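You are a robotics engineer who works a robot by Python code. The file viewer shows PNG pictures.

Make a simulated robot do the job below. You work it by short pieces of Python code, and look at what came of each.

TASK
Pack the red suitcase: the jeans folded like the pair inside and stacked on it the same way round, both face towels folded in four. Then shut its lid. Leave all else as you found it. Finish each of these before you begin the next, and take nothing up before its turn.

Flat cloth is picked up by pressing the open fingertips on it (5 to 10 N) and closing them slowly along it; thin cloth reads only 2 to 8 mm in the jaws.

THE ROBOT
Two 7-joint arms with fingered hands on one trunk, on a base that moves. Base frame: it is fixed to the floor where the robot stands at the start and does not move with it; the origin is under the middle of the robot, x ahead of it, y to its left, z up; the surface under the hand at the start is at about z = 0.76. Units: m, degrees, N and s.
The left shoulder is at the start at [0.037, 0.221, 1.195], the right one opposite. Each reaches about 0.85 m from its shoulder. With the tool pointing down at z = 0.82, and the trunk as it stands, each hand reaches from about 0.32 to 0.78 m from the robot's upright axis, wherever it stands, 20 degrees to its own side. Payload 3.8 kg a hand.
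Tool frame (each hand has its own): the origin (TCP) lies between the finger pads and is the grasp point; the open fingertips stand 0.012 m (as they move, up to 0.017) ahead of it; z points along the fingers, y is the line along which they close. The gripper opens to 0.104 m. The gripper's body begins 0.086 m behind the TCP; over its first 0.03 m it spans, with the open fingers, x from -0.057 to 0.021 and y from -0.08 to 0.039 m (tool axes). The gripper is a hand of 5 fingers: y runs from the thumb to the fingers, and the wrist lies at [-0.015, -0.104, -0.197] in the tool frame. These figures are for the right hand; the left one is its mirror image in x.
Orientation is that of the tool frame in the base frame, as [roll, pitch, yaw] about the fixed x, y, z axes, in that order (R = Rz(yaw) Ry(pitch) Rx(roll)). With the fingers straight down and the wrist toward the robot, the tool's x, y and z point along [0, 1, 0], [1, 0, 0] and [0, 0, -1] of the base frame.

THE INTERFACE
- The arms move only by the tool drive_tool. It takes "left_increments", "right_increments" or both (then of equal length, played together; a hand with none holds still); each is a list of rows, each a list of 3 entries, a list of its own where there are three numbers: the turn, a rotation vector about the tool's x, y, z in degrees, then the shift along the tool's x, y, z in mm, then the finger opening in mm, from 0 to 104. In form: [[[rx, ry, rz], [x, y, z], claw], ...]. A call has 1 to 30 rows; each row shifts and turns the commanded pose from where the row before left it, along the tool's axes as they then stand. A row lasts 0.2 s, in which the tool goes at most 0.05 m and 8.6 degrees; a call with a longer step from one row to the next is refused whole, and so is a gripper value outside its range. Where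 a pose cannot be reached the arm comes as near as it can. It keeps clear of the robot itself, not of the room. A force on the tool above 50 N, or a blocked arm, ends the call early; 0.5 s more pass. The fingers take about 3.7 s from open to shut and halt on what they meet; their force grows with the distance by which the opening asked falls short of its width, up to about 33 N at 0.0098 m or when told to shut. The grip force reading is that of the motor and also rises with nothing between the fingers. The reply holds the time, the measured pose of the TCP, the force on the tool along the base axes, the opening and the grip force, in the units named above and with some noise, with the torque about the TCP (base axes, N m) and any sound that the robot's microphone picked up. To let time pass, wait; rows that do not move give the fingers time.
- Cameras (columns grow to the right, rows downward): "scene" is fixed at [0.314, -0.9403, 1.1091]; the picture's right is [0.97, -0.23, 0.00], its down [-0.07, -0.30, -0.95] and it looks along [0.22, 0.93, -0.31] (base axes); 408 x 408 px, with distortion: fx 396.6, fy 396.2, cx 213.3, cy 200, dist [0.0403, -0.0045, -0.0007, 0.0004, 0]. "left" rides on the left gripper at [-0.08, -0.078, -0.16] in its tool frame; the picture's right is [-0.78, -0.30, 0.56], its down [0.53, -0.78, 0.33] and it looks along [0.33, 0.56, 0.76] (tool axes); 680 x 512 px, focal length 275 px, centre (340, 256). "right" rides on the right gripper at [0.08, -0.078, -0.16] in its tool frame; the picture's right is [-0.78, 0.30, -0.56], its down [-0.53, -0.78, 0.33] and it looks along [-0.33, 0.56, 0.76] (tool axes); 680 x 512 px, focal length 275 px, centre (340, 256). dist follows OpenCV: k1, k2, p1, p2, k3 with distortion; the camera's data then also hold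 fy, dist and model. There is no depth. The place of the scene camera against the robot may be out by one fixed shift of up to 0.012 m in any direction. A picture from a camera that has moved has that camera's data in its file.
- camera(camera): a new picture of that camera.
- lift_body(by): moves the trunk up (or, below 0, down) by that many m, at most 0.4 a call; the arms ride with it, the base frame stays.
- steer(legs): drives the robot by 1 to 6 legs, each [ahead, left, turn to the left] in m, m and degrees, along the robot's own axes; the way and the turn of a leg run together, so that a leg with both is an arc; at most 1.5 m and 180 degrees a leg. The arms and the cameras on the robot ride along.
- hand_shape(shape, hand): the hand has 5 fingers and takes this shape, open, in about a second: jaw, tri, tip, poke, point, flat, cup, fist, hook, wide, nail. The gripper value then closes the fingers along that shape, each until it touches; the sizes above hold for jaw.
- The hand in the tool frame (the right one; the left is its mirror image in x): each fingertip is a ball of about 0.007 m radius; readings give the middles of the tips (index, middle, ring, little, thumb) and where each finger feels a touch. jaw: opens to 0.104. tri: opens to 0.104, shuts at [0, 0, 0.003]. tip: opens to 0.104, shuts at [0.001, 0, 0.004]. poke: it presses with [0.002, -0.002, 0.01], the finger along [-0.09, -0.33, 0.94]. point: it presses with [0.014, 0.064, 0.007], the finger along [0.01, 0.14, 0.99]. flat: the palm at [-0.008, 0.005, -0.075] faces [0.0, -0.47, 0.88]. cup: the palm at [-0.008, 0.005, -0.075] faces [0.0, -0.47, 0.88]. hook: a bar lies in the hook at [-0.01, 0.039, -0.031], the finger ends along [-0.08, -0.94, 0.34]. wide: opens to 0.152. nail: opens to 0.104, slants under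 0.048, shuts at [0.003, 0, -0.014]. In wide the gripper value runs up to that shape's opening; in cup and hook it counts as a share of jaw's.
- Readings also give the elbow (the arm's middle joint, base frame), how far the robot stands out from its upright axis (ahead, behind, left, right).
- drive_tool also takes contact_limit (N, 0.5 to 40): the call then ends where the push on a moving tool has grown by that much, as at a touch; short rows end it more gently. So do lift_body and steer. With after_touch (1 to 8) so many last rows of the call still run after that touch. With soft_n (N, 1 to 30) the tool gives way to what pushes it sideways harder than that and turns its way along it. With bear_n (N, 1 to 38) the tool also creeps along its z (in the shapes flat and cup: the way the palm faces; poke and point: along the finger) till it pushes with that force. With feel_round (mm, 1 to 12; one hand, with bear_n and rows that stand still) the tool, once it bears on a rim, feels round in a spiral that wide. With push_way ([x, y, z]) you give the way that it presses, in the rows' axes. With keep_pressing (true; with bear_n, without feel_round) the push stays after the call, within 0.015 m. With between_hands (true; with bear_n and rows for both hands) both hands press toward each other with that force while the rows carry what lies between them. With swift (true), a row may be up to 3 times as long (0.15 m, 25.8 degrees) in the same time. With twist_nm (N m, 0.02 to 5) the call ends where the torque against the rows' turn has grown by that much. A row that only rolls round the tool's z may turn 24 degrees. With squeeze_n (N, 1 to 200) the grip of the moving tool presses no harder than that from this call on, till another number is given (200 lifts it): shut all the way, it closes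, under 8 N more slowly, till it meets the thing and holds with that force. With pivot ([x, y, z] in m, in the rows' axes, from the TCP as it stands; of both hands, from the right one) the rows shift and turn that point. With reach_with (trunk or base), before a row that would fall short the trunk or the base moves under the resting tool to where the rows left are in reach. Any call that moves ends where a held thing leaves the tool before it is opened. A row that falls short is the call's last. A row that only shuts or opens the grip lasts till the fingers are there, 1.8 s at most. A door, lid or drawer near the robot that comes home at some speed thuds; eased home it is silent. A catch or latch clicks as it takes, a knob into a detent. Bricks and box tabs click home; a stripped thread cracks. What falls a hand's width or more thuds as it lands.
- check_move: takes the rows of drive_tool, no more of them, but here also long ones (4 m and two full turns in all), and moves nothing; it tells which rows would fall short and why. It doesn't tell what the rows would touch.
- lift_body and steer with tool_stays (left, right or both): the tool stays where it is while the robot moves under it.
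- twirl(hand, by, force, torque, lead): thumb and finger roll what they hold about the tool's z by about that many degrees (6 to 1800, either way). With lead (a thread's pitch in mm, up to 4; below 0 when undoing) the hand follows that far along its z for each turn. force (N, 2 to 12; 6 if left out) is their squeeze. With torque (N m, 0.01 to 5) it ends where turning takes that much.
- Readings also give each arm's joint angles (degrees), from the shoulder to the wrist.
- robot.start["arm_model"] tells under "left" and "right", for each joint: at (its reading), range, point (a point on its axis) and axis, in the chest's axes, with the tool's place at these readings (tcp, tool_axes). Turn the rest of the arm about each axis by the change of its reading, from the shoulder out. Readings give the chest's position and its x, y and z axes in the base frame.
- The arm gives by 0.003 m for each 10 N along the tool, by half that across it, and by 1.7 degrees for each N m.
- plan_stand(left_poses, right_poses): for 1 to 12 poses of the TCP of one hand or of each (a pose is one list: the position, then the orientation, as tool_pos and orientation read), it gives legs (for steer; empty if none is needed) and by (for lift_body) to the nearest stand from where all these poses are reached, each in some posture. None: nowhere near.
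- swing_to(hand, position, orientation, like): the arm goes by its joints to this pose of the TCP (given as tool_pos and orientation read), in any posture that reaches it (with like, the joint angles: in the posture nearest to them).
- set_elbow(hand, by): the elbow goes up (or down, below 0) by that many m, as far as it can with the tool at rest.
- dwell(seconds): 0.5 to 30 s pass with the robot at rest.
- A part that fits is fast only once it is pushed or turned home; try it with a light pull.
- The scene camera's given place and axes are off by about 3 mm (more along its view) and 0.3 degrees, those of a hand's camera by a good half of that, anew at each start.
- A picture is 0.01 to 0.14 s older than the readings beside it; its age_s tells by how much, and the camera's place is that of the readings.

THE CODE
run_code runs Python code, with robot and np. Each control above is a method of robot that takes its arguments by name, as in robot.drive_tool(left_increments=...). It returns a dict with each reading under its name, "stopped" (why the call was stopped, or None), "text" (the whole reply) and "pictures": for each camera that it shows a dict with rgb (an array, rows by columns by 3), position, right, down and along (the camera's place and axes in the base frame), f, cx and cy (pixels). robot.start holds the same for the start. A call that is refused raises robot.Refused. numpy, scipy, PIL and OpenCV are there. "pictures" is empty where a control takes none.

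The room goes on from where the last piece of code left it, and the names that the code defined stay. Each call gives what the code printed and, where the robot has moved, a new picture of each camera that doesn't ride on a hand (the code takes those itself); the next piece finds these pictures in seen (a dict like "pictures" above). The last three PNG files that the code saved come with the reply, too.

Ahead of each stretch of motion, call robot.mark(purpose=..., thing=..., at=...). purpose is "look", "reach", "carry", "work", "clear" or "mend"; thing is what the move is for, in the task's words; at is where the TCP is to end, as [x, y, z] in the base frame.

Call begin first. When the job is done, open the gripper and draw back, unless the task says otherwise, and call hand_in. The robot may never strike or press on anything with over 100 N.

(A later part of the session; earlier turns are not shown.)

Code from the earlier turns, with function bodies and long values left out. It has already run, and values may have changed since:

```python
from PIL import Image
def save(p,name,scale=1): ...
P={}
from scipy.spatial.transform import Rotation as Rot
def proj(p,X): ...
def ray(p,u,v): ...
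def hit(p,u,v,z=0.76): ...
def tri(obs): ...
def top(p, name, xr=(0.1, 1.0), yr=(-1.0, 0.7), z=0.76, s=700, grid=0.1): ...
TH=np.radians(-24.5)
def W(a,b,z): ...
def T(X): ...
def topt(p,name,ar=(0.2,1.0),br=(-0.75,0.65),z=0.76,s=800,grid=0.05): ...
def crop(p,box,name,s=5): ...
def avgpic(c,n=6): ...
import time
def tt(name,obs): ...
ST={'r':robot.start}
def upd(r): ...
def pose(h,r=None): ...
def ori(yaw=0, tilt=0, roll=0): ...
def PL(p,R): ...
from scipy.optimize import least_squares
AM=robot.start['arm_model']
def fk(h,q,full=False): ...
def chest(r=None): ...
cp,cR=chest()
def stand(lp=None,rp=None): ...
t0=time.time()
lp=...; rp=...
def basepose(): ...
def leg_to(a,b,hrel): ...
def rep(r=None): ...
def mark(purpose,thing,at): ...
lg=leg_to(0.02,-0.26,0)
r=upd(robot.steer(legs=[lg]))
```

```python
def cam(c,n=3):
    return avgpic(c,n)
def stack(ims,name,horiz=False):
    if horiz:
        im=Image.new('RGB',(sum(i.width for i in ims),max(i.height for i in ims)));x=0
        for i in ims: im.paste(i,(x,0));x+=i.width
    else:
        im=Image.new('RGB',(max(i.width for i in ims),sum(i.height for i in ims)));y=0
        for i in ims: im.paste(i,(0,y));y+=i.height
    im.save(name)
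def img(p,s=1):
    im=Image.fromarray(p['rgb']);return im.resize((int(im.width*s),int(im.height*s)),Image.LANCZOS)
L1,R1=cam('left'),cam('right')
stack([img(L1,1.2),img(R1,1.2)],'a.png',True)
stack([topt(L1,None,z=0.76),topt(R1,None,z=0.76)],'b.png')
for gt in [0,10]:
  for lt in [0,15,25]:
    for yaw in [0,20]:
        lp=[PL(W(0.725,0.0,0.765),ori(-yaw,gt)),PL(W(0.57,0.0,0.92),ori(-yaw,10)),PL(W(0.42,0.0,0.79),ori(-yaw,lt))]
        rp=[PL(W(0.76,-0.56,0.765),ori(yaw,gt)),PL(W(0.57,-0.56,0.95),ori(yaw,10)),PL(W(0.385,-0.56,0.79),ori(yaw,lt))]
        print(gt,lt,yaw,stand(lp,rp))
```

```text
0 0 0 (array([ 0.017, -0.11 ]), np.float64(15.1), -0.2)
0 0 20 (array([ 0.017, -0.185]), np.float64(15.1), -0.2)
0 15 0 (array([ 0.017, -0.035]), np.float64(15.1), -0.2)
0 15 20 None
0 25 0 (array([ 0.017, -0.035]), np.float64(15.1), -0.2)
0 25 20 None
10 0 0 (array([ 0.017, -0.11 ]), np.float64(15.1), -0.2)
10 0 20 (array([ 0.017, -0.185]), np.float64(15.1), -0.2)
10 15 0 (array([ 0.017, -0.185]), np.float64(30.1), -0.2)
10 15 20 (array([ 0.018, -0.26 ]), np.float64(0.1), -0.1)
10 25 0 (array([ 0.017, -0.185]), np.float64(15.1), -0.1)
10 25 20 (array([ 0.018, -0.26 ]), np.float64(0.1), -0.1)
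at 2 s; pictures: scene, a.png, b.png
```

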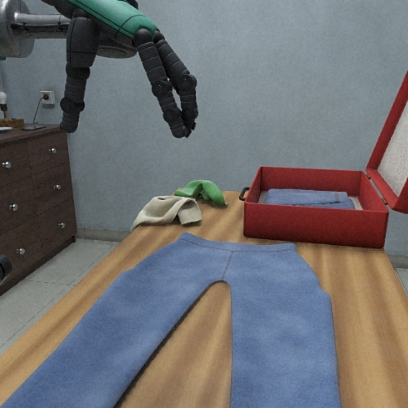

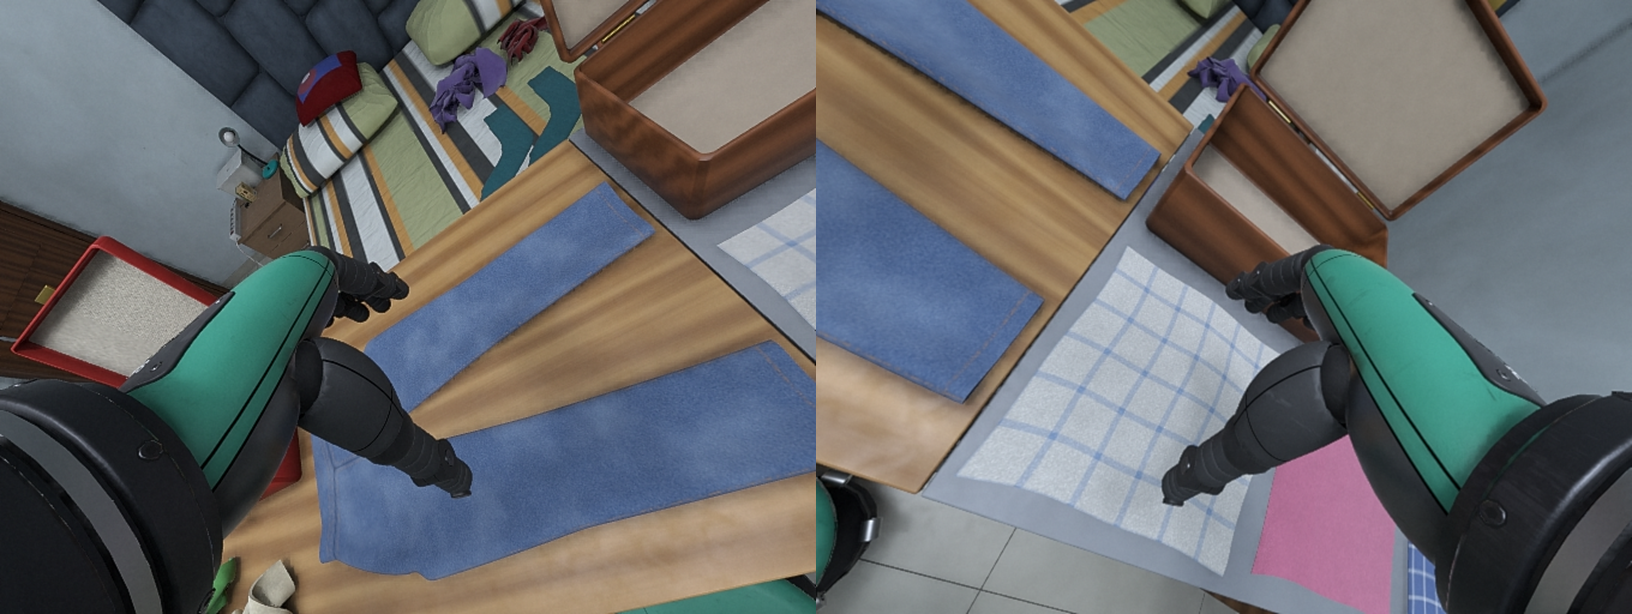

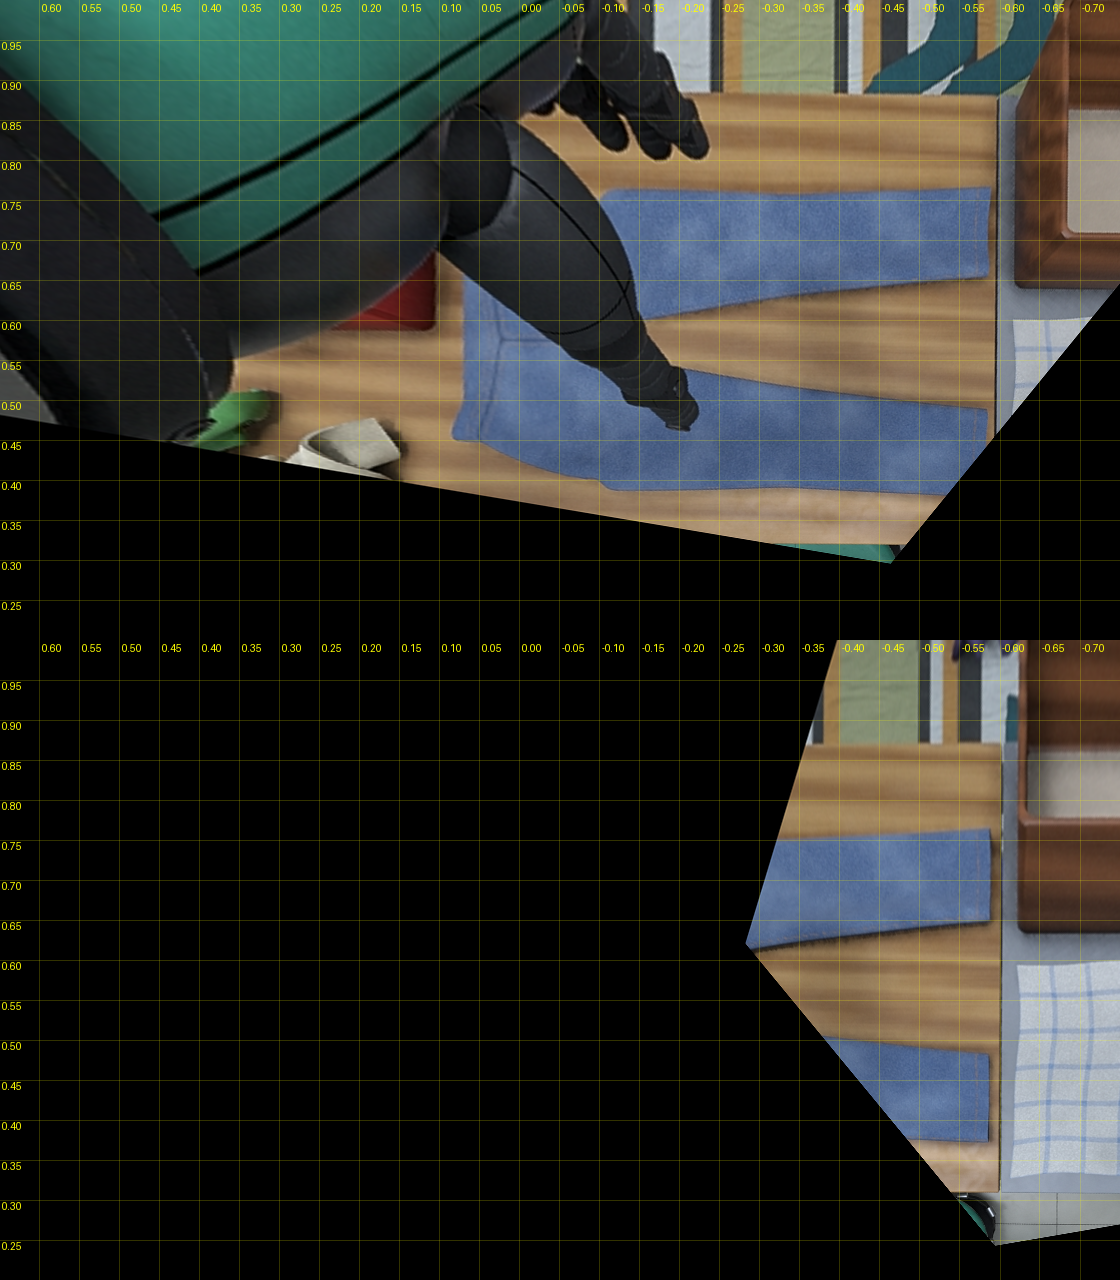

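```python
R1=cam('right',8);L1=cam('left',8)
crop(R1,(100,180,560,512),'a.png',3)
stack([crop(P['left'],(250,320,470,500),None,4),crop(P['scene'],(120,165,240,240),None,7)],'b.png',True)
topt(R1,'c.png',ar=(0.2,0.95),br=(-1.5,-0.5),z=0.757,s=1000)
```

```text
at 2 s; pictures: a.png, b.png, c.png
```

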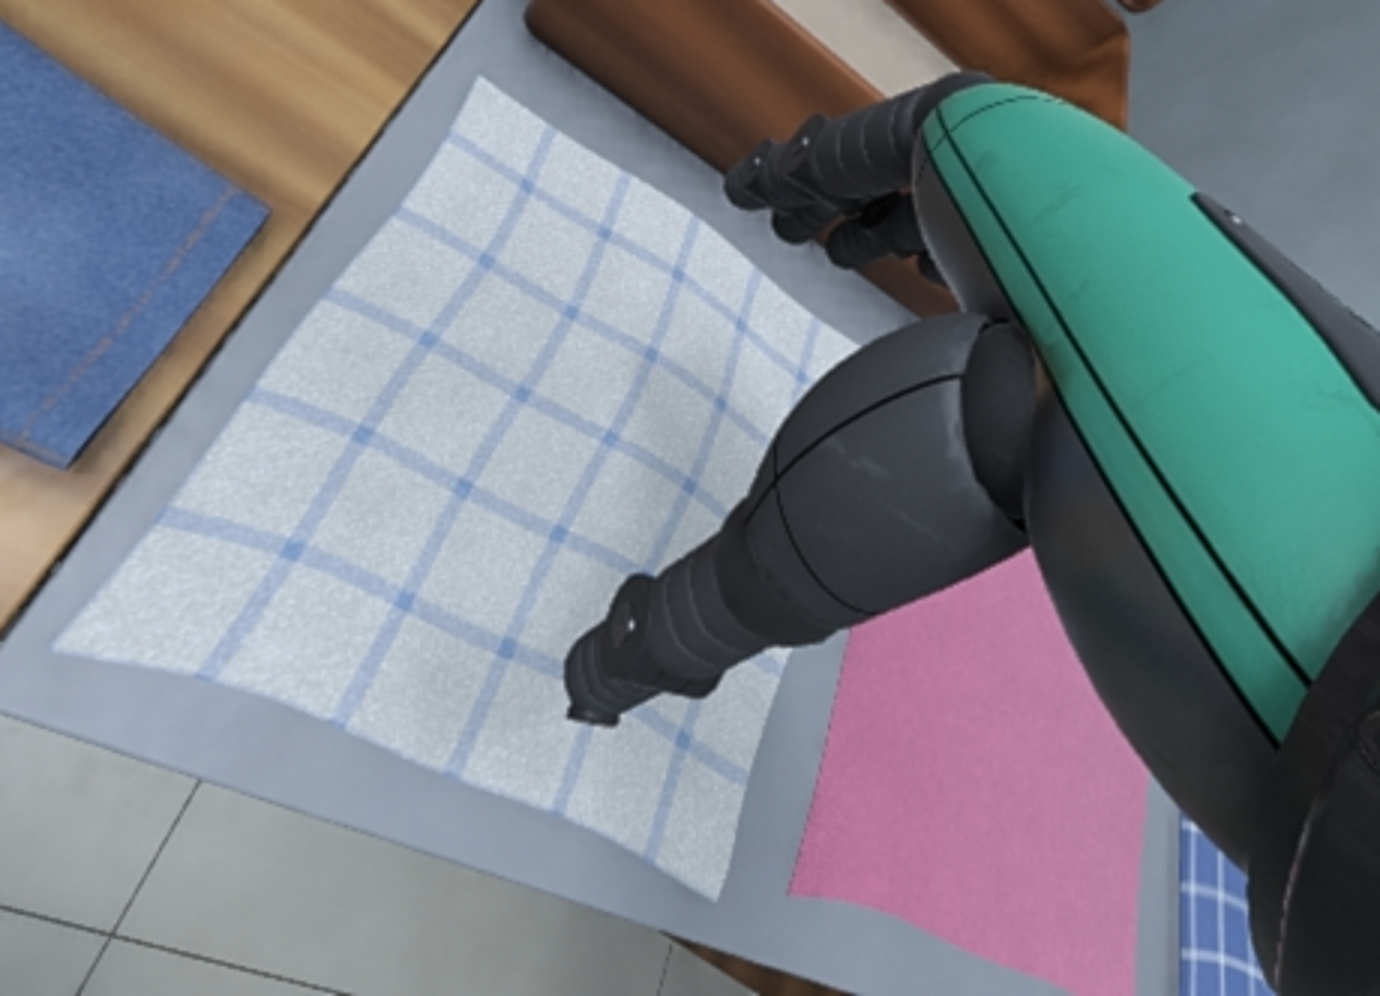

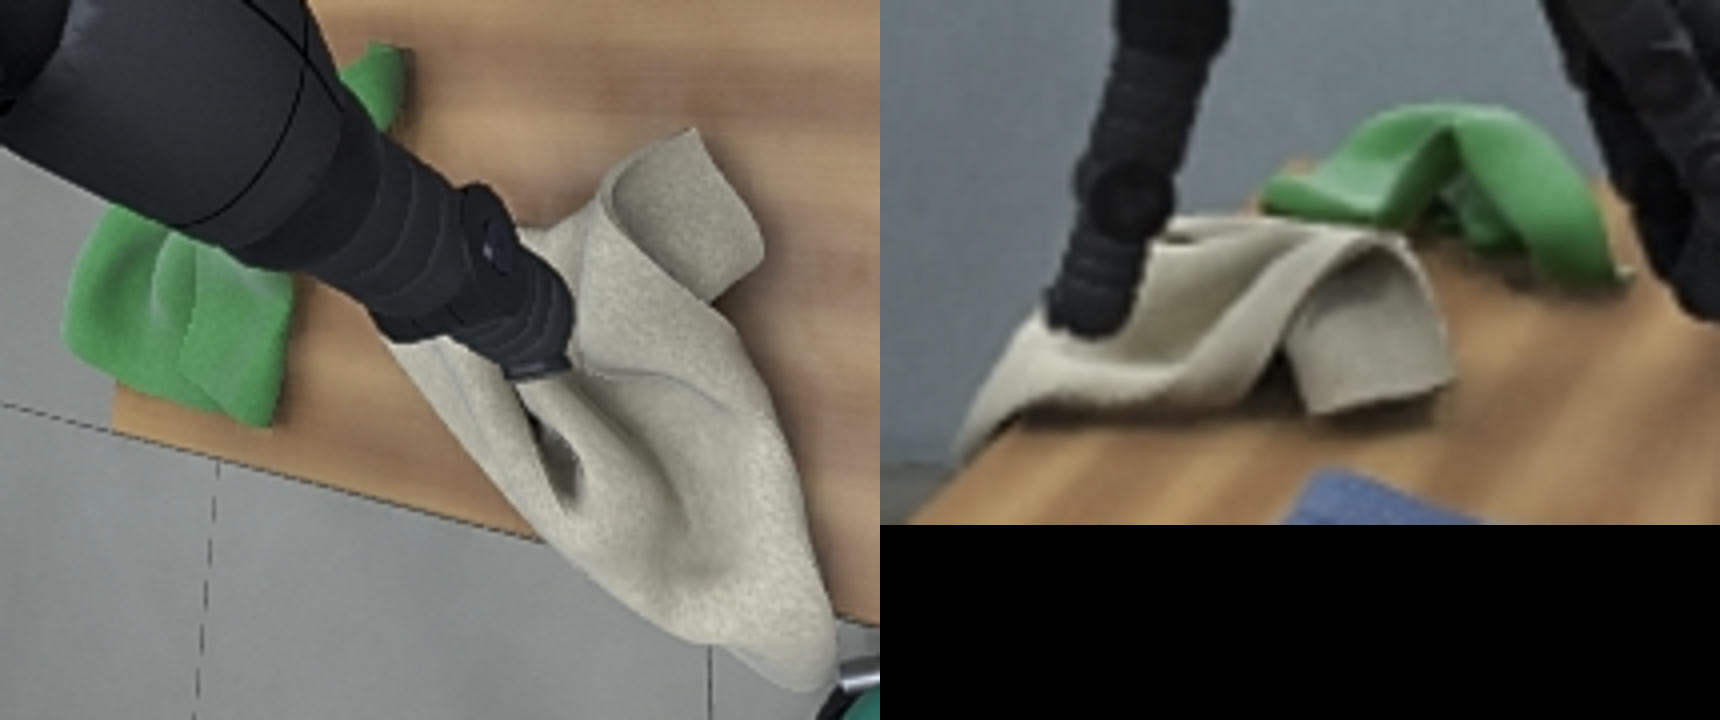

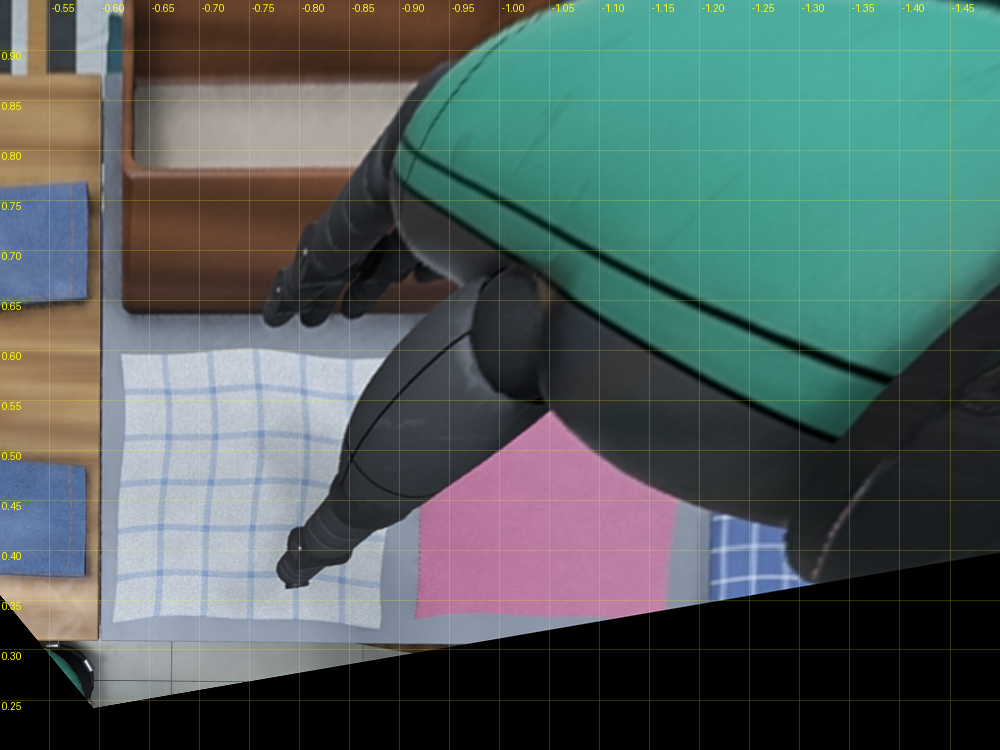

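```python
from scipy.spatial.transform import Slerp
from scipy.interpolate import PchipInterpolator, CubicSpline
OPEN={'left':104.,'right':104.}
def plan(left=None,right=None,step=0.04,astep=7.5,smooth=True,nmin=1,start=None):
    H={h:w for h,w in (('left',left),('right',right)) if w}
    K=len(next(iter(H.values())))
    full={}
    for h,w in H.items():
        p,R_=pose(h) if not start or h not in start else start[h]
        cur=[(p,R_,OPEN[h])]
        for x in w:
            cur.append((np.array(x[0]) if x[0] is not None else cur[-1][0], x[1] if len(x)>1 and x[1] is not None else cur[-1][1], x[2] if len(x)>2 and x[2] is not None else cur[-1][2]))
        full[h]=cur
    steps=step if np.ndim(step) else [step]*K
    ns=[]
    for k in range(K):
        n=nmin
        for h,c in full.items():
            n=max(n,int(np.ceil(np.linalg.norm(c[k+1][0]-c[k][0])/steps[k]-1e-6)),int(np.ceil(np.degrees((c[k][1].inv()*c[k+1][1]).magnitude())/astep-1e-6)))
        ns.append(n)
    tk=np.concatenate([[0],np.cumsum(ns)]);ts=np.arange(tk[-1]+1)
    out={}
    for h,c in full.items():
        Pk=np.array([x[0] for x in c])
        if smooth and K>1:
            Tk=np.array([T(x) for x in Pk]);ps=np.array([W(*x) for x in PchipInterpolator(tk,Tk)(ts)])
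        else: ps=np.stack([np.interp(ts,tk,Pk[:,i]) for i in range(3)],1)
        Rs=Slerp(tk,Rot.concatenate([x[1] for x in c]))(ts)
        ws=np.interp(ts,tk,[x[2] for x in c])
        rows=[]
        for i in range(len(ts)-1):
            d=Rs[i].inv().apply(ps[i+1]-ps[i])*1000;rv=(Rs[i].inv()*Rs[i+1]).as_rotvec(degrees=True)
            rows.append([[round(float(x),3) for x in rv],[round(float(x),2) for x in d],round(float(ws[i+1]),1)])
        out[h+'_increments']=rows
    mx=max(np.linalg.norm(r[1]) for v in out.values() for r in v)
    if mx>49.5 and max(steps)<=0.05: return plan(left,right,[s*0.92 for s in steps],astep,smooth,nmin,start)
    return out
def check(pl):
    n=len(next(iter(pl.values())))
    if n>30:
        # merge pairs of rows
        out={}
        k=int(np.ceil(n/30))
        for key,rows in pl.items():
            o=[]
            for i in range(0,n,k):
                R_=Rot.identity();p=np.zeros(3)
                for r in rows[i:i+k]:
                    p=p+R_.apply(r[1]);R_=R_*Rot.from_rotvec(r[0],degrees=True)
                o.append([[float(x) for x in R_.as_rotvec(degrees=True)],[float(x) for x in p],r[2]])
            out[key]=o
        pl=out
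    r=robot.check_move(**pl);print('rows',n,r['text']);return r
def run(pl,quiet=False,**kw):
    n=len(next(iter(pl.values())))
    for i in range(0,n,30):
        part={k:v[i:i+30] for k,v in pl.items()}
        r=upd(robot.drive_tool(**part,**kw))
        for k,v in part.items(): OPEN[k.split('_')[0]]=v[-1][2]
        if r['stopped']: break
    if not quiet: rep(); extra(r)
    return r
def extra(r):
    skip=('clock','left_tool_pos','left_orientation','left_contact_force','left_torque','left_grip_width','left_gripper_force','left_shape','left_fingertips','left_joint angles','left_elbow','right_tool_pos','right_orientation','right_contact_force','right_torque','right_grip_width','right_gripper_force','right_shape','right_fingertips','right_joint angles','right_elbow','trunk travel','robot x','stands out','chest ')
    for l in r['text'].split('\n'):
        if not l.startswith(skip): print('   >',l)
pl=plan(left=[(W(0.70,0.0,1.0),ori(-15),60)],right=[(W(0.72,-0.525,1.0),ori(15),60)])
check(pl)
```

```text
rows 11 right hand would fall short: row 10 (row 10: joint 2, 7 at its end (1 is at the shoulder); short by 0.022 m and 1.0 degrees; another posture of the arm reaches the last pose; with reach_with the robot looks for a place from which the rows are in reach)
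left fingertips at the last pose, as now bent (base frame): [[0.677, -0.333, 0.998], [0.688, -0.32, 0.997], [0.7, -0.308, 1.001], [0.707, -0.294, 1.02], [0.59, -0.254, 0.999]]
right fingertips at the last pose, as now bent (base frame): [[0.495, -0.782, 0.997], [0.493, -0.799, 0.996], [0.49, -0.815, 1.0], [0.486, -0.83, 1.019], [0.378, -0.768, 0.998]]
at 2 s; pictures: scene
```

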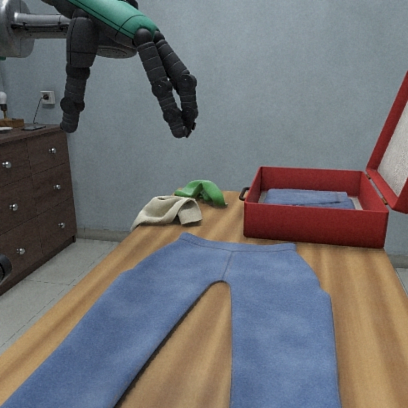

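```python
def ik(h,p,R_,q0,ch=None,wq=0.0,qref=None,margin=1.0):
    cp,cR=ch or chest()
    pt=cR.T@(np.array(p)-cp);At=cR.T@R_.as_matrix()
    rg=np.array(AM[h]['range']);lo,hi=rg[:,0]+margin,rg[:,1]-margin
    q0=np.clip(q0,lo+1e-3,hi-1e-3);qref=q0 if qref is None else qref
    def f(q):
        pp,A=fk(h,q)
        return np.concatenate([(pp-pt)*1000,Rot.from_matrix(At.T@A).as_rotvec(degrees=True)*3,(q-qref)*max(wq,0.003)])
    s=least_squares(f,q0,bounds=(lo,hi),max_nfev=60)
    e=f(s.x);return s.x,np.linalg.norm(e[:3]),np.linalg.norm(e[3:6])/3
def elbow(h,q,ch=None):
    cp,cR=ch or chest();return T(cR@fk(h,q,True)[2][3]+cp)
def sols(h,p,R_,ch=None,n=25,seed=0):
    rng=np.random.default_rng(seed);rg=np.array(AM[h]['range']);out=[]
    for i in range(n):
        q,e,ea=ik(h,p,R_,rng.uniform(rg[:,0],rg[:,1])*0.8,ch)
        if e<1 and ea<0.5: out.append(q)
    out.sort(key=lambda q:elbow(h,q,ch)[2]);return out
def mg(h,q):
    rg=np.array(AM[h]['range']);return np.min(np.minimum(q-rg[:,0],rg[:,1]-q))
for h,p,R_ in [('right',W(0.72,-0.525,1.0),ori(15)),('right',W(0.385,-0.525,0.94),ori(15,20)),('left',W(0.70,0,1.0),ori(-15))]:
    print(h,T(p))
    for q in sols(h,p,R_,n=16): print(np.round(q),np.round(elbow(h,q),2),round(mg(h,q)))
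```

```text
right [ 0.72  -0.525  1.   ]
[ 65.   6.   8.  58.  11. -83. -23.] [ 0.32 -0.51  1.07] 29
[  66.   19.  -15.   58. -147.   79.  168.] [ 0.31 -0.56  1.08] 4
[  66.   20.  -16.   58. -146.   79.  168.] [ 0.31 -0.57  1.08] 4
[ 67.  22. -21.  58.  38. -77. -10.] [ 0.31 -0.58  1.09] 38
[  67.   23.  -22.   58. -140.   77.  171.] [ 0.31 -0.58  1.09] 1
[ 69.  27. -29.  58.  45. -74.  -7.] [ 0.31 -0.59  1.1 ] 41
[ 71.  30. -38.  58.  52. -72.  -4.] [ 0.31 -0.61  1.11] 43
[102. -21. 103.  58. -69. -63. -60.] [ 0.34 -0.4   1.22] 2
[104. -20. 106.  58. 108.  62. 120.] [ 0.34 -0.4   1.23] 3
[ 121.   29. -146.   58.  -40.   34.  171.] [ 0.31 -0.6   1.29] 1
[ 121.   -8.  145.   58. -108.  -44.  -60.] [ 0.33 -0.45  1.3 ] 2
right [ 0.385 -0.525  0.94 ]
left [7.00000000e-01 3.76922519e-18 1.00000000e+00]
[  60.   14.   -7.   67. -156.   85.  167.] [0.31 0.03 1.05] 5
[ 63.  -6.  22.  67.  -4. -88. -30.] [ 0.32 -0.05  1.06] 17
[  61.   19.  -13.   67. -149.   83.  171.] [0.3  0.05 1.06] 1
[  61.   19.  -13.   67. -149.   83.  171.] [0.3  0.05 1.06] 1
[ 62.  23. -21.  67.  38. -80.  -5.] [0.3  0.07 1.07] 35
[ 69.  33. -40.  67.  52. -73.   2.] [0.3  0.11 1.1 ] 42
[ 73.  36. -48.  67.  58. -70.   4.] [0.29 0.12 1.12] 45
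[  86.   42.  -73.   67. -106.   60. -171.] [0.29 0.14 1.16] 1
[  96.   43.  -90.   67.  -96.   54. -169.] [0.29 0.15 1.2 ] 3
[ 111.   40. -117.   67.  -78.   43. -170.] [0.29 0.14 1.25] 2
[115. -22. 125.  67. -84. -53. -66.] [ 0.33 -0.12  1.27] 1
[115. -22. 125.  67.  96.  53. 114.] [ 0.33 -0.12  1.27] 1
[ 125.  -13.  146.   67. -104.  -42.  -65.] [ 0.32 -0.08  1.31] 1
at 2 s; pictures: none, as the robot has not moved
```

```python
def jpath(h,q1,q0=None,n=10):
    q0=np.array(ST['r'][h+'_joint angles']) if q0 is None else q0
    cp,cR=chest()
    for s in np.linspace(0,1,n):
        q=q0+(q1-q0)*s;p,A,pts=fk(h,q,True);print(np.round(T(cR@p+cp),2),'wr',np.round(T(cR@pts[5]+cp),2),'el',np.round(T(cR@pts[3]+cp),2))
qR,e,ea=ik('right',W(0.70,-0.525,1.0),ori(15),np.array([69,30,-35,58,50,-73,-5.]));print(qR,e,ea)
jpath('right',qR)
```

```text
[ 66.47010184  32.48996366 -33.99297889  66.19427724  50.26938867
 -74.57722281  -1.40556695] 4.420503983241415e-05 1.6982790874237178e-05
[ 0.43 -0.7   0.95] wr [ 0.32 -0.71  1.14] el [ 0.11 -0.69  1.39]
[ 0.46 -0.73  0.96] wr [ 0.34 -0.73  1.15] el [ 0.08 -0.72  1.35]
[ 0.49 -0.75  0.96] wr [ 0.36 -0.75  1.14] el [ 0.07 -0.75  1.3 ]
[ 0.52 -0.77  0.96] wr [ 0.38 -0.76  1.14] el [ 0.07 -0.76  1.25]
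[ 0.55 -0.77  0.96] wr [ 0.41 -0.76  1.13] el [ 0.09 -0.77  1.19]
[ 0.58 -0.75  0.95] wr [ 0.45 -0.75  1.13] el [ 0.12 -0.76  1.15]
[ 0.62 -0.72  0.95] wr [ 0.49 -0.72  1.13] el [ 0.16 -0.74  1.11]
[ 0.65 -0.67  0.95] wr [ 0.53 -0.68  1.14] el [ 0.2  -0.71  1.09]
[ 0.68 -0.6   0.97] wr [ 0.57 -0.63  1.16] el [ 0.25 -0.67  1.08]
[ 0.7  -0.53  1.  ] wr [ 0.6  -0.57  1.2 ] el [ 0.29 -0.62  1.09]
at 2 s; pictures: none, as the robot has not moved
```

```python
mark('reach','the jeans',W(0.76,-0.52,0.765))
pr=W(0.70,-0.52,1.0);Rr=ori(10)
qR,e,ea=ik('right',pr,Rr,np.array([69,32,-35,62,50,-73,-3.]))
r=upd(robot.swing_to(hand='right',position=[float(x) for x in pr],orientation=PL(pr,Rr)[3:],like=[float(x) for x in qR]));rep();extra(r)
pl=plan(left=[(W(0.69,0.0,1.0),ori(-10),60)]);check(pl)
```

```text
t 6.2 stopped None base (array([ 0.017, -0.261]), np.float64(0.0)) chest [ 0.018 -0.257  1.199] pitch 5.3
  left [ 0.5118 -0.3497  1.0667] [179.7, -0.1, 65.8] F [ 0.  -0.1 -0.1] w 0.1036 gf 0.1 q [93.3, 8.7, -77.1, 94.4, 51.4, -97.5, 78.6] elb [ 0.35 -0.02  1.19]
  right [ 0.7003 -0.5198  1.0001] [180.0, 0.1, 75.3] F [0.1 0.4 0. ] w 0.1036 gf 0.1 q [65.9, 31.7, -34.4, 68.4, 45.6, -75.6, 6.0] elb [ 0.3  -0.62  1.09]
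rows 10 every row is in reach
left fingertips at the last pose, as now bent (base frame): [[0.672, -0.323, 0.998], [0.683, -0.309, 0.997], [0.693, -0.296, 1.001], [0.699, -0.282, 1.02], [0.579, -0.252, 0.999]]
at 6 s; pictures: scene
```

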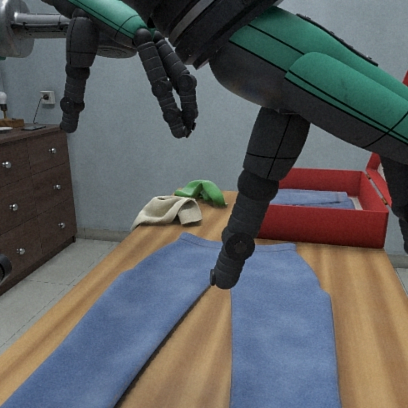

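```python
mark('reach','the jeans',W(0.725,0.0,0.765))
r=run(pl)
L2=cam('left',6)
stack([img(L2,1.3)],'a.png')
topt(L2,'b.png',ar=(0.3,0.95),br=(-0.2,0.55),z=0.765,s=1400)
```

```text
t 8.7 stopped None base (array([ 0.017, -0.261]), np.float64(0.1)) chest [ 0.018 -0.257  1.199] pitch 5.3
  left [6.8970e-01 9.0000e-04 1.0001e+00] [180.0, 0.1, 55.6] F [ 0.   0.1 -0.2] w 0.0594 gf 0.1 q [83.3, 44.0, -70.0, 71.9, 67.7, -62.5, 17.4] elb [0.28 0.15 1.16]
  right [ 0.7003 -0.5205  0.9993] [180.0, 0.1, 75.2] F [ 0.  -0.1  0. ] w 0.1036 gf 0.0 q [65.9, 31.7, -34.4, 68.4, 45.7, -75.5, 5.9] elb [ 0.29 -0.62  1.09]
   > left joints allow a turn about the tool's z of: [50.0, -100.0]
at 9 s; pictures: scene, a.png, b.png
```

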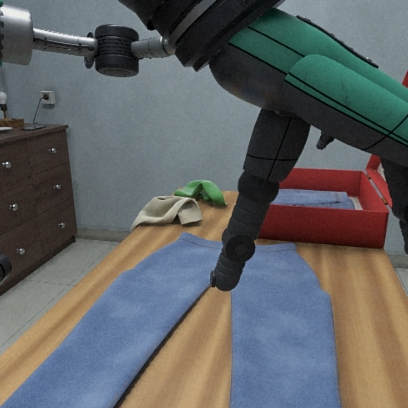

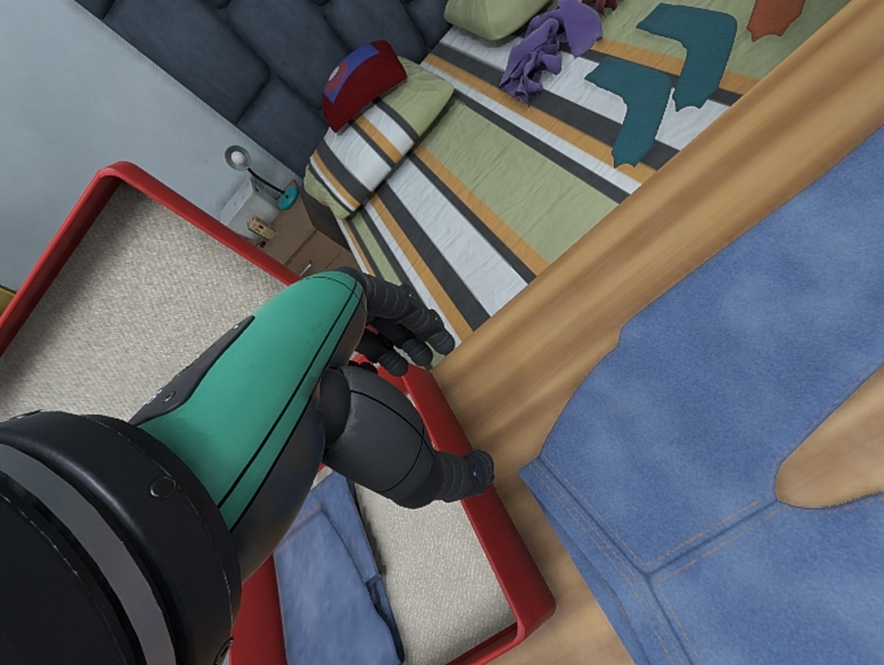

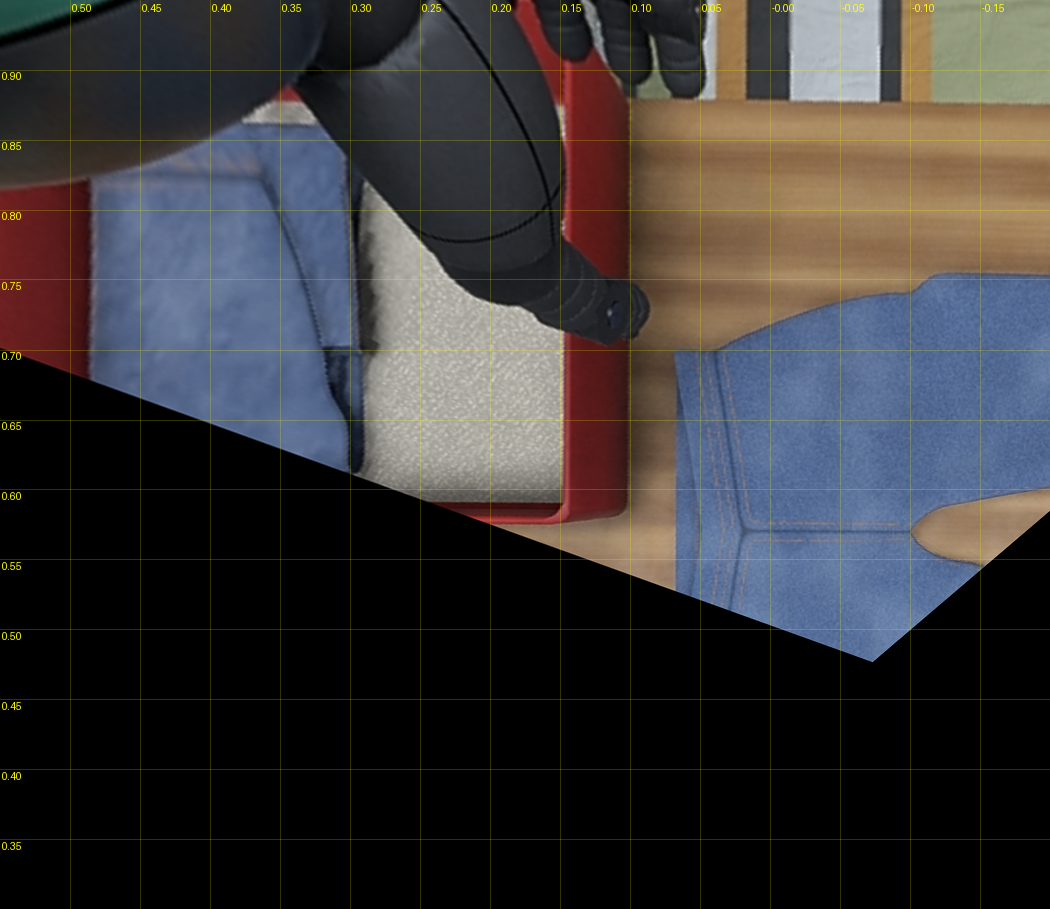

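```python
r=upd(robot.lift_body(by=-0.15));rep();extra(r);print(r['trunk travel left (down, up)'],r['stands out'])
L3,R3=cam('left'),cam('right')
stack([img(L3,1.2),img(R3,1.2)],'a.png',True)
stack([topt(L3,None,ar=(0.5,0.95),br=(-0.3,0.5),z=0.762,s=1200),topt(R3,None,ar=(0.5,0.95),br=(-0.8,0.0),z=0.762,s=1200)],'b.png')
```

```text
t 11.1 stopped None base (array([ 0.017, -0.261]), np.float64(0.1)) chest [ 0.074 -0.256  1.038] pitch 16.8
  left [6.888e-01 8.000e-04 8.531e-01] [179.8, 0.0, 55.3] F [-0.3  0.1 -0.1] w 0.0604 gf 0.0 q [72.3, 43.2, -36.1, 89.7, 51.7, -80.3, 16.3] elb [0.31 0.15 0.92]
  right [ 0.6992 -0.5205  0.8527] [179.7, 0.2, 75.2] F [-0.3  0.2 -0.2] w 0.1036 gf 0.1 q [65.9, 32.0, -19.9, 87.0, 39.4, -87.3, 7.2] elb [ 0.32 -0.62  0.88]
[-0.12, 0.336] [0.76, 0.36, 0.49, 0.44]
at 11 s; pictures: scene, a.png, b.png
```

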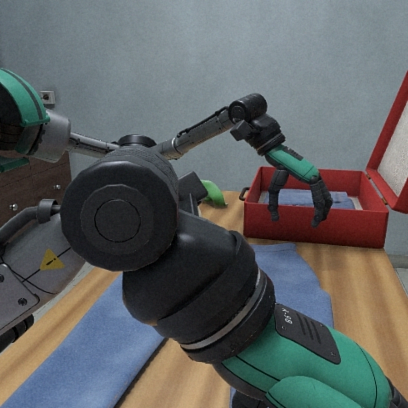

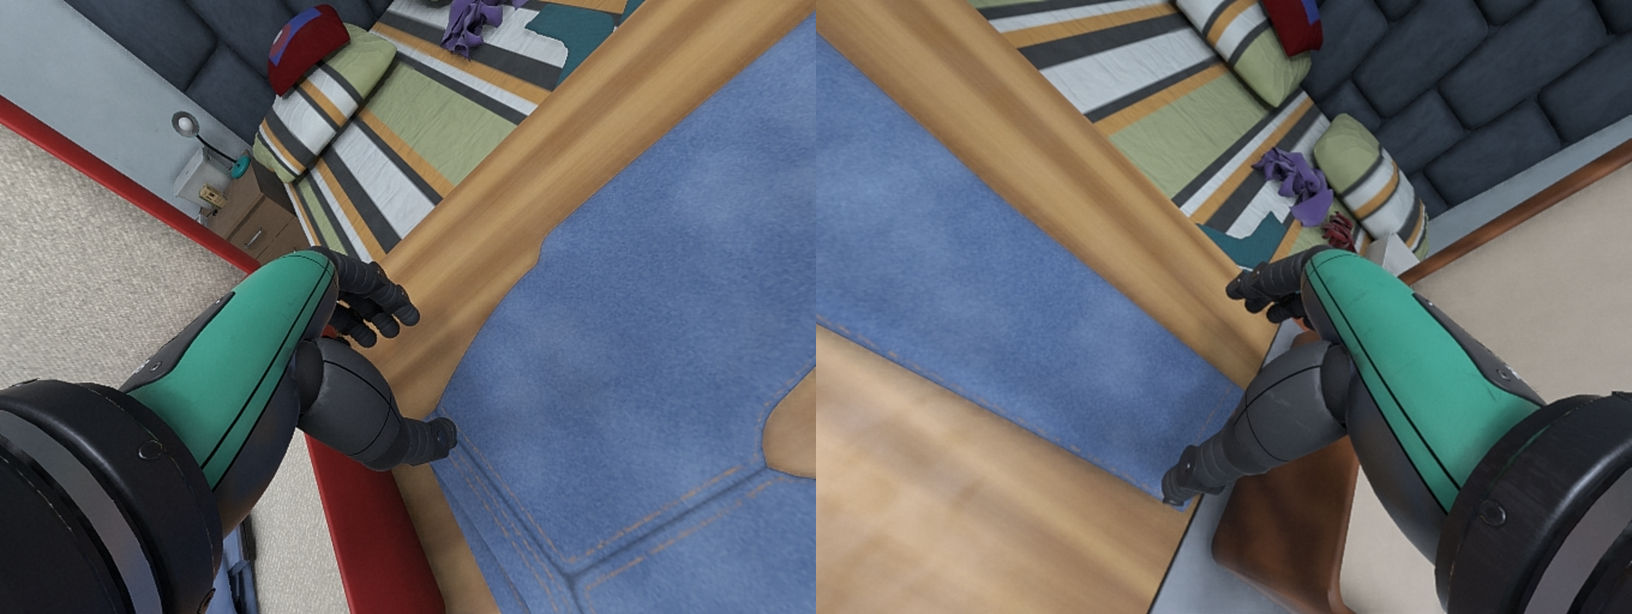

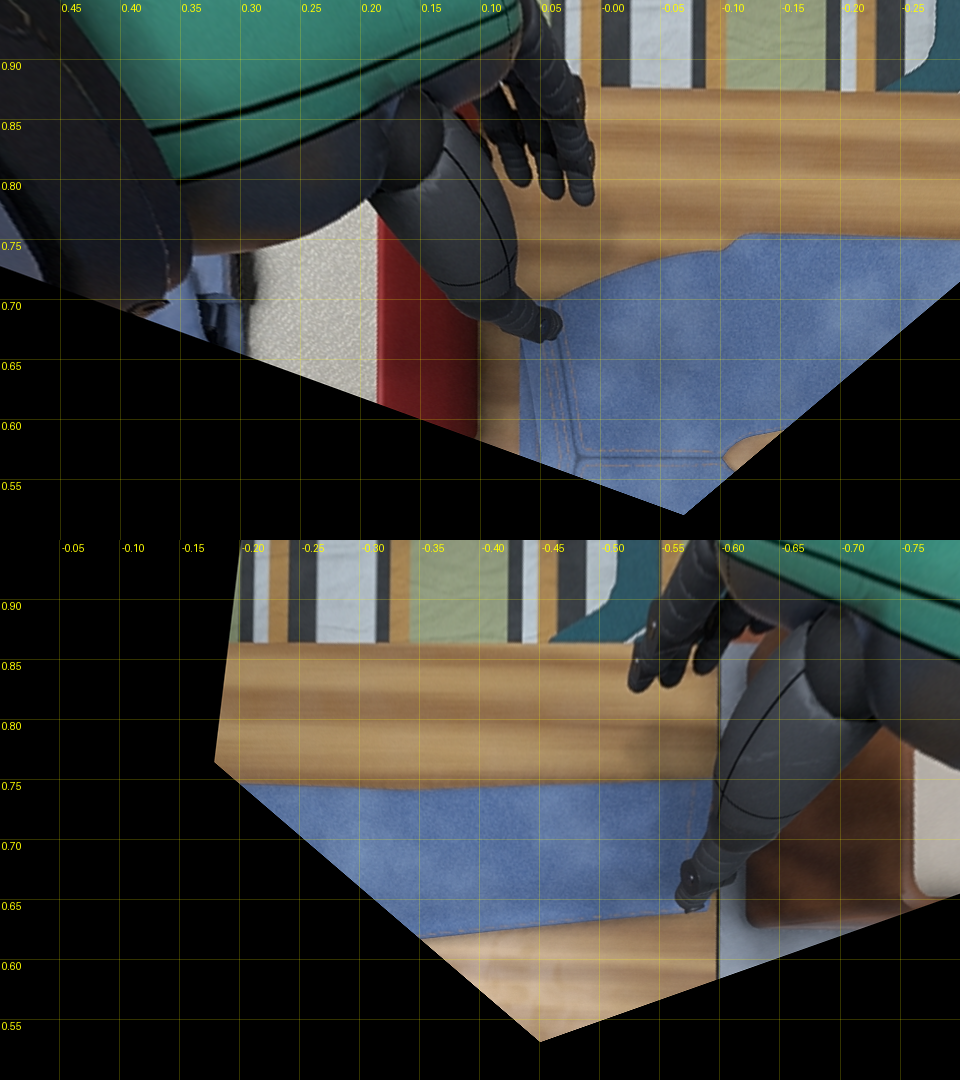

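```python
CH150=chest()
pl=plan(left=[(W(0.705,0.0,0.81),ori(-10),60),(W(0.708,0.0,0.785),None,60)],right=[(W(0.735,-0.52,0.81),ori(10),60),(W(0.738,-0.52,0.785),None,60)],step=[0.012,0.01])
check(pl)
for h,p,R_ in [('left',W(0.708,0,0.77),ori(-10)),('right',W(0.738,-0.52,0.77),ori(10))]:
    q,e,ea=ik(h,p,R_,np.array(ST['r'][h+'_joint angles']));print(np.round(q),e,elbow(h,q))
```

```text
rows 8 every row is in reach
left fingertips at the last pose, as now bent (base frame): [[0.672, -0.319, 0.778], [0.683, -0.306, 0.778], [0.692, -0.293, 0.782], [0.698, -0.28, 0.793], [0.614, -0.272, 0.78]]
right fingertips at the last pose, as now bent (base frame): [[0.514, -0.787, 0.779], [0.511, -0.804, 0.778], [0.507, -0.82, 0.782], [0.501, -0.835, 0.801], [0.399, -0.764, 0.78]]
[ 67.  40. -39.  83.  48. -70.  14.] 3.0621177547953164e-05 [0.30546518 0.14083168 0.89369889]
[ 65.  28. -23.  73.  37. -74.   2.] 6.817020780545492e-05 [ 0.32696856 -0.60203168  0.86948637]
at 11 s; pictures: scene
```

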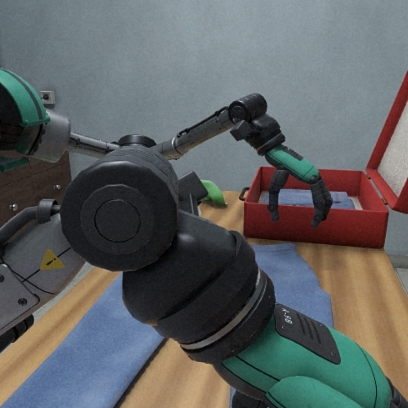

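```python
r=run(pl)
Z=lambda w,n:[[[0,0,0],[0,0,0],w]]*n
r=run({'left_increments':Z(60,6),'right_increments':Z(60,6)},bear_n=6)
print(r['left_fingertips'],r['right_fingertips'])
def look(name='a.png',s=1.2,n=2):
    global CL,CR
    CL,CR=cam('left',n),cam('right',n);stack([img(CL,s),img(CR,s)],name,True)
look()
```

```text
t 13.2 stopped None base (array([ 0.017, -0.261]), np.float64(0.0)) chest [ 0.075 -0.256  1.038] pitch 16.9
  left [7.085e-01 1.000e-04 7.824e-01] [-179.8, 0.0, 55.7] F [0.  0.2 0. ] w 0.0604 gf 0.2 q [67.8, 40.3, -38.2, 83.4, 47.9, -71.8, 14.5] elb [0.31 0.14 0.9 ]
  right [ 0.7388 -0.5201  0.7815] [-179.8, 0.1, 75.8] F [0.1 0.2 0. ] w 0.06 gf 0.0 q [65.7, 27.7, -22.7, 73.5, 37.0, -76.0, 2.0] elb [ 0.33 -0.6   0.87]
   > left joints allow a turn about the tool's z of: [70.0, -110.0]
   > right joints allow a turn about the tool's z of: [100.0, -50.0]
t 14.9 stopped None base (array([ 0.017, -0.261]), np.float64(0.0)) chest [ 0.075 -0.256  1.038] pitch 16.8
  left [ 7.090e-01 -3.000e-04  7.735e-01] [-179.7, -0.1, 55.7] F [ 0.8 -0.2  5.1] w 0.0603 gf 0.0 q [67.1, 40.0, -38.4, 82.9, 47.6, -70.8, 14.4] elb [0.31 0.14 0.89]
  right [ 0.738  -0.5201  0.7675] [-179.8, 0.1, 75.8] F [ 0.4 -0.1  2.3] w 0.06 gf 0.1 q [64.4, 27.5, -22.8, 73.1, 36.7, -74.4, 1.8] elb [ 0.33 -0.6   0.87]
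   > left_mean force: [0.25, -0.02, 2.38]
   > right_mean force: [0.13, 0.07, 0.32]
   > left joints allow a turn about the tool's z of: [70.0, -110.0]
   > right joints allow a turn about the tool's z of: [100.0, -50.0]
[[-0.0061, 0.0366, 0.0038], [0.0115, 0.0376, 0.0037], [0.0268, 0.0389, 0.0], [0.041, 0.0352, -0.0106], [0.0002, -0.0379, 0.0026]] [[0.0051, 0.0366, 0.0041], [-0.0113, 0.0364, 0.0036], [-0.0266, 0.0371, 0.0], [-0.0424, 0.0362, -0.0112], [-0.0001, -0.0381, 0.0031]]
at 15 s; pictures: scene, a.png
```

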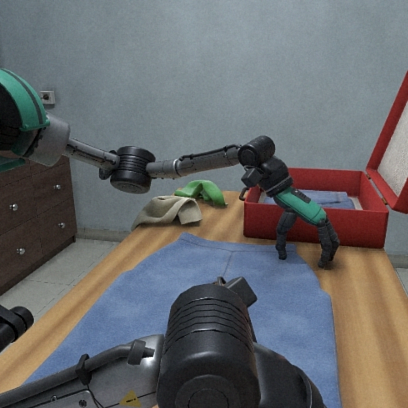

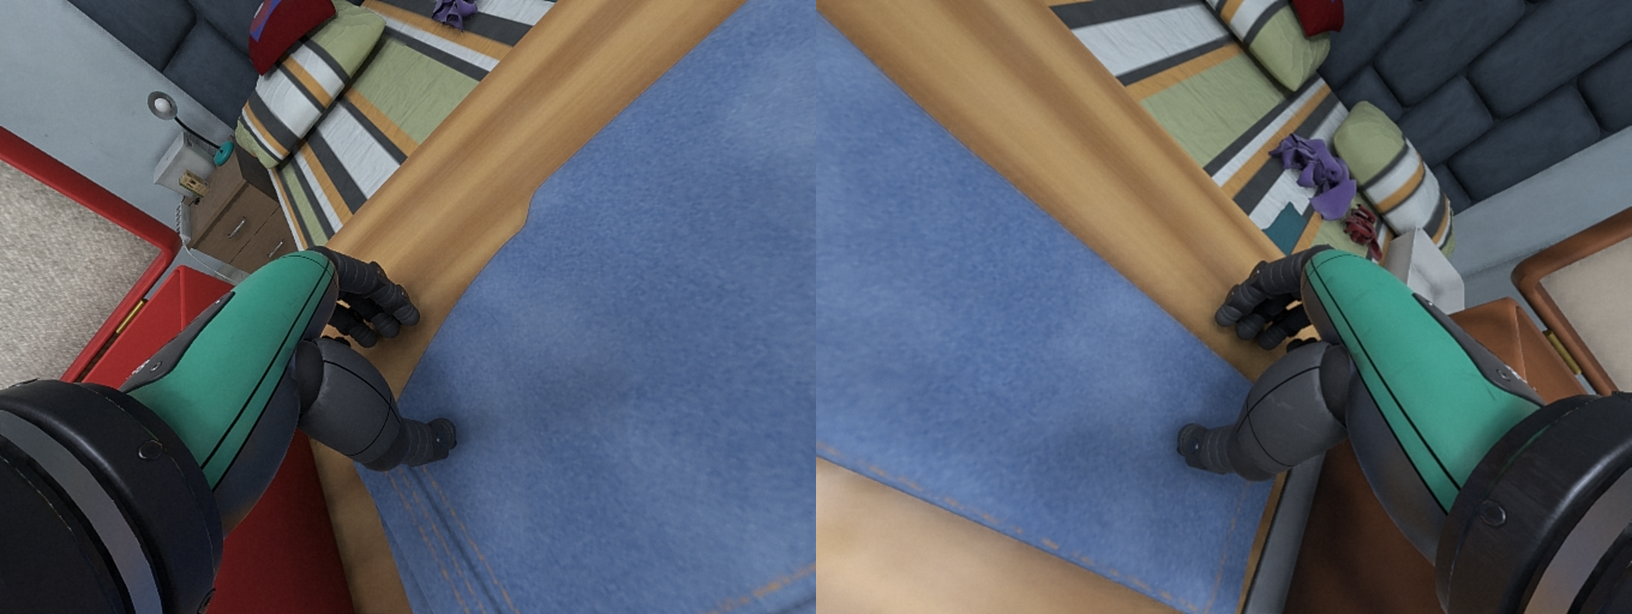

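```python
def closing(w0,n=12,pre=3,post=2):
    return Z(w0,pre)+[[[0,0,0],[0,0,0],float(round(w,1))] for w in np.linspace(w0,0,n+1)[1:]]+Z(0,post)
mark('work','the jeans',W(0.738,-0.52,0.766))
r=run({'left_increments':closing(60),'right_increments':closing(60)},bear_n=7)
print(r['left_fingertips'],r['right_fingertips'])
look()
```

```text
t 22.6 stopped None base (array([ 0.018, -0.261]), np.float64(0.0)) chest [ 0.074 -0.257  1.038] pitch 16.7
  left [ 0.7081 -0.0018  0.7717] [179.8, 0.1, 55.7] F [-1.2 -2.3  6.6] w 0.0061 gf 32.8 q [66.5, 40.1, -38.3, 83.2, 47.4, -70.1, 14.6] elb [0.31 0.14 0.89]
  right [ 0.7384 -0.5208  0.7654] [179.8, -0.4, 75.7] F [ 1.3 -1.3  7.2] w 0.0054 gf 33.2 q [64.1, 27.4, -22.5, 72.7, 36.9, -73.7, 1.6] elb [ 0.33 -0.6   0.87]
   > left_mean force: [0.3, -0.49, 6.62]
   > left_touch: [[-0.0091, 0.0096, 0.0113], -, -, -, -]
   > right_mean force: [0.3, 0.0, 6.48]
   > right_touch: [[0.0088, 0.0129, 0.0122], -, -, -, -]
   > left joints allow a turn about the tool's z of: [70.0, -110.0]
   > right joints allow a turn about the tool's z of: [100.0, -50.0]
[[-0.0127, 0.0091, 0.0032], [0.0106, 0.0129, 0.0033], [0.0282, 0.0082, 0.0001], [0.0429, 0.0096, -0.012], [0.0005, 0.0006, -0.0011]] [[0.0122, 0.0112, 0.0043], [-0.0112, 0.0101, 0.0034], [-0.0283, 0.007, 0.0014], [-0.0437, 0.0088, -0.0122], [0.0019, 0.0022, -0.0009]]
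at 23 s; pictures: scene, a.png
```

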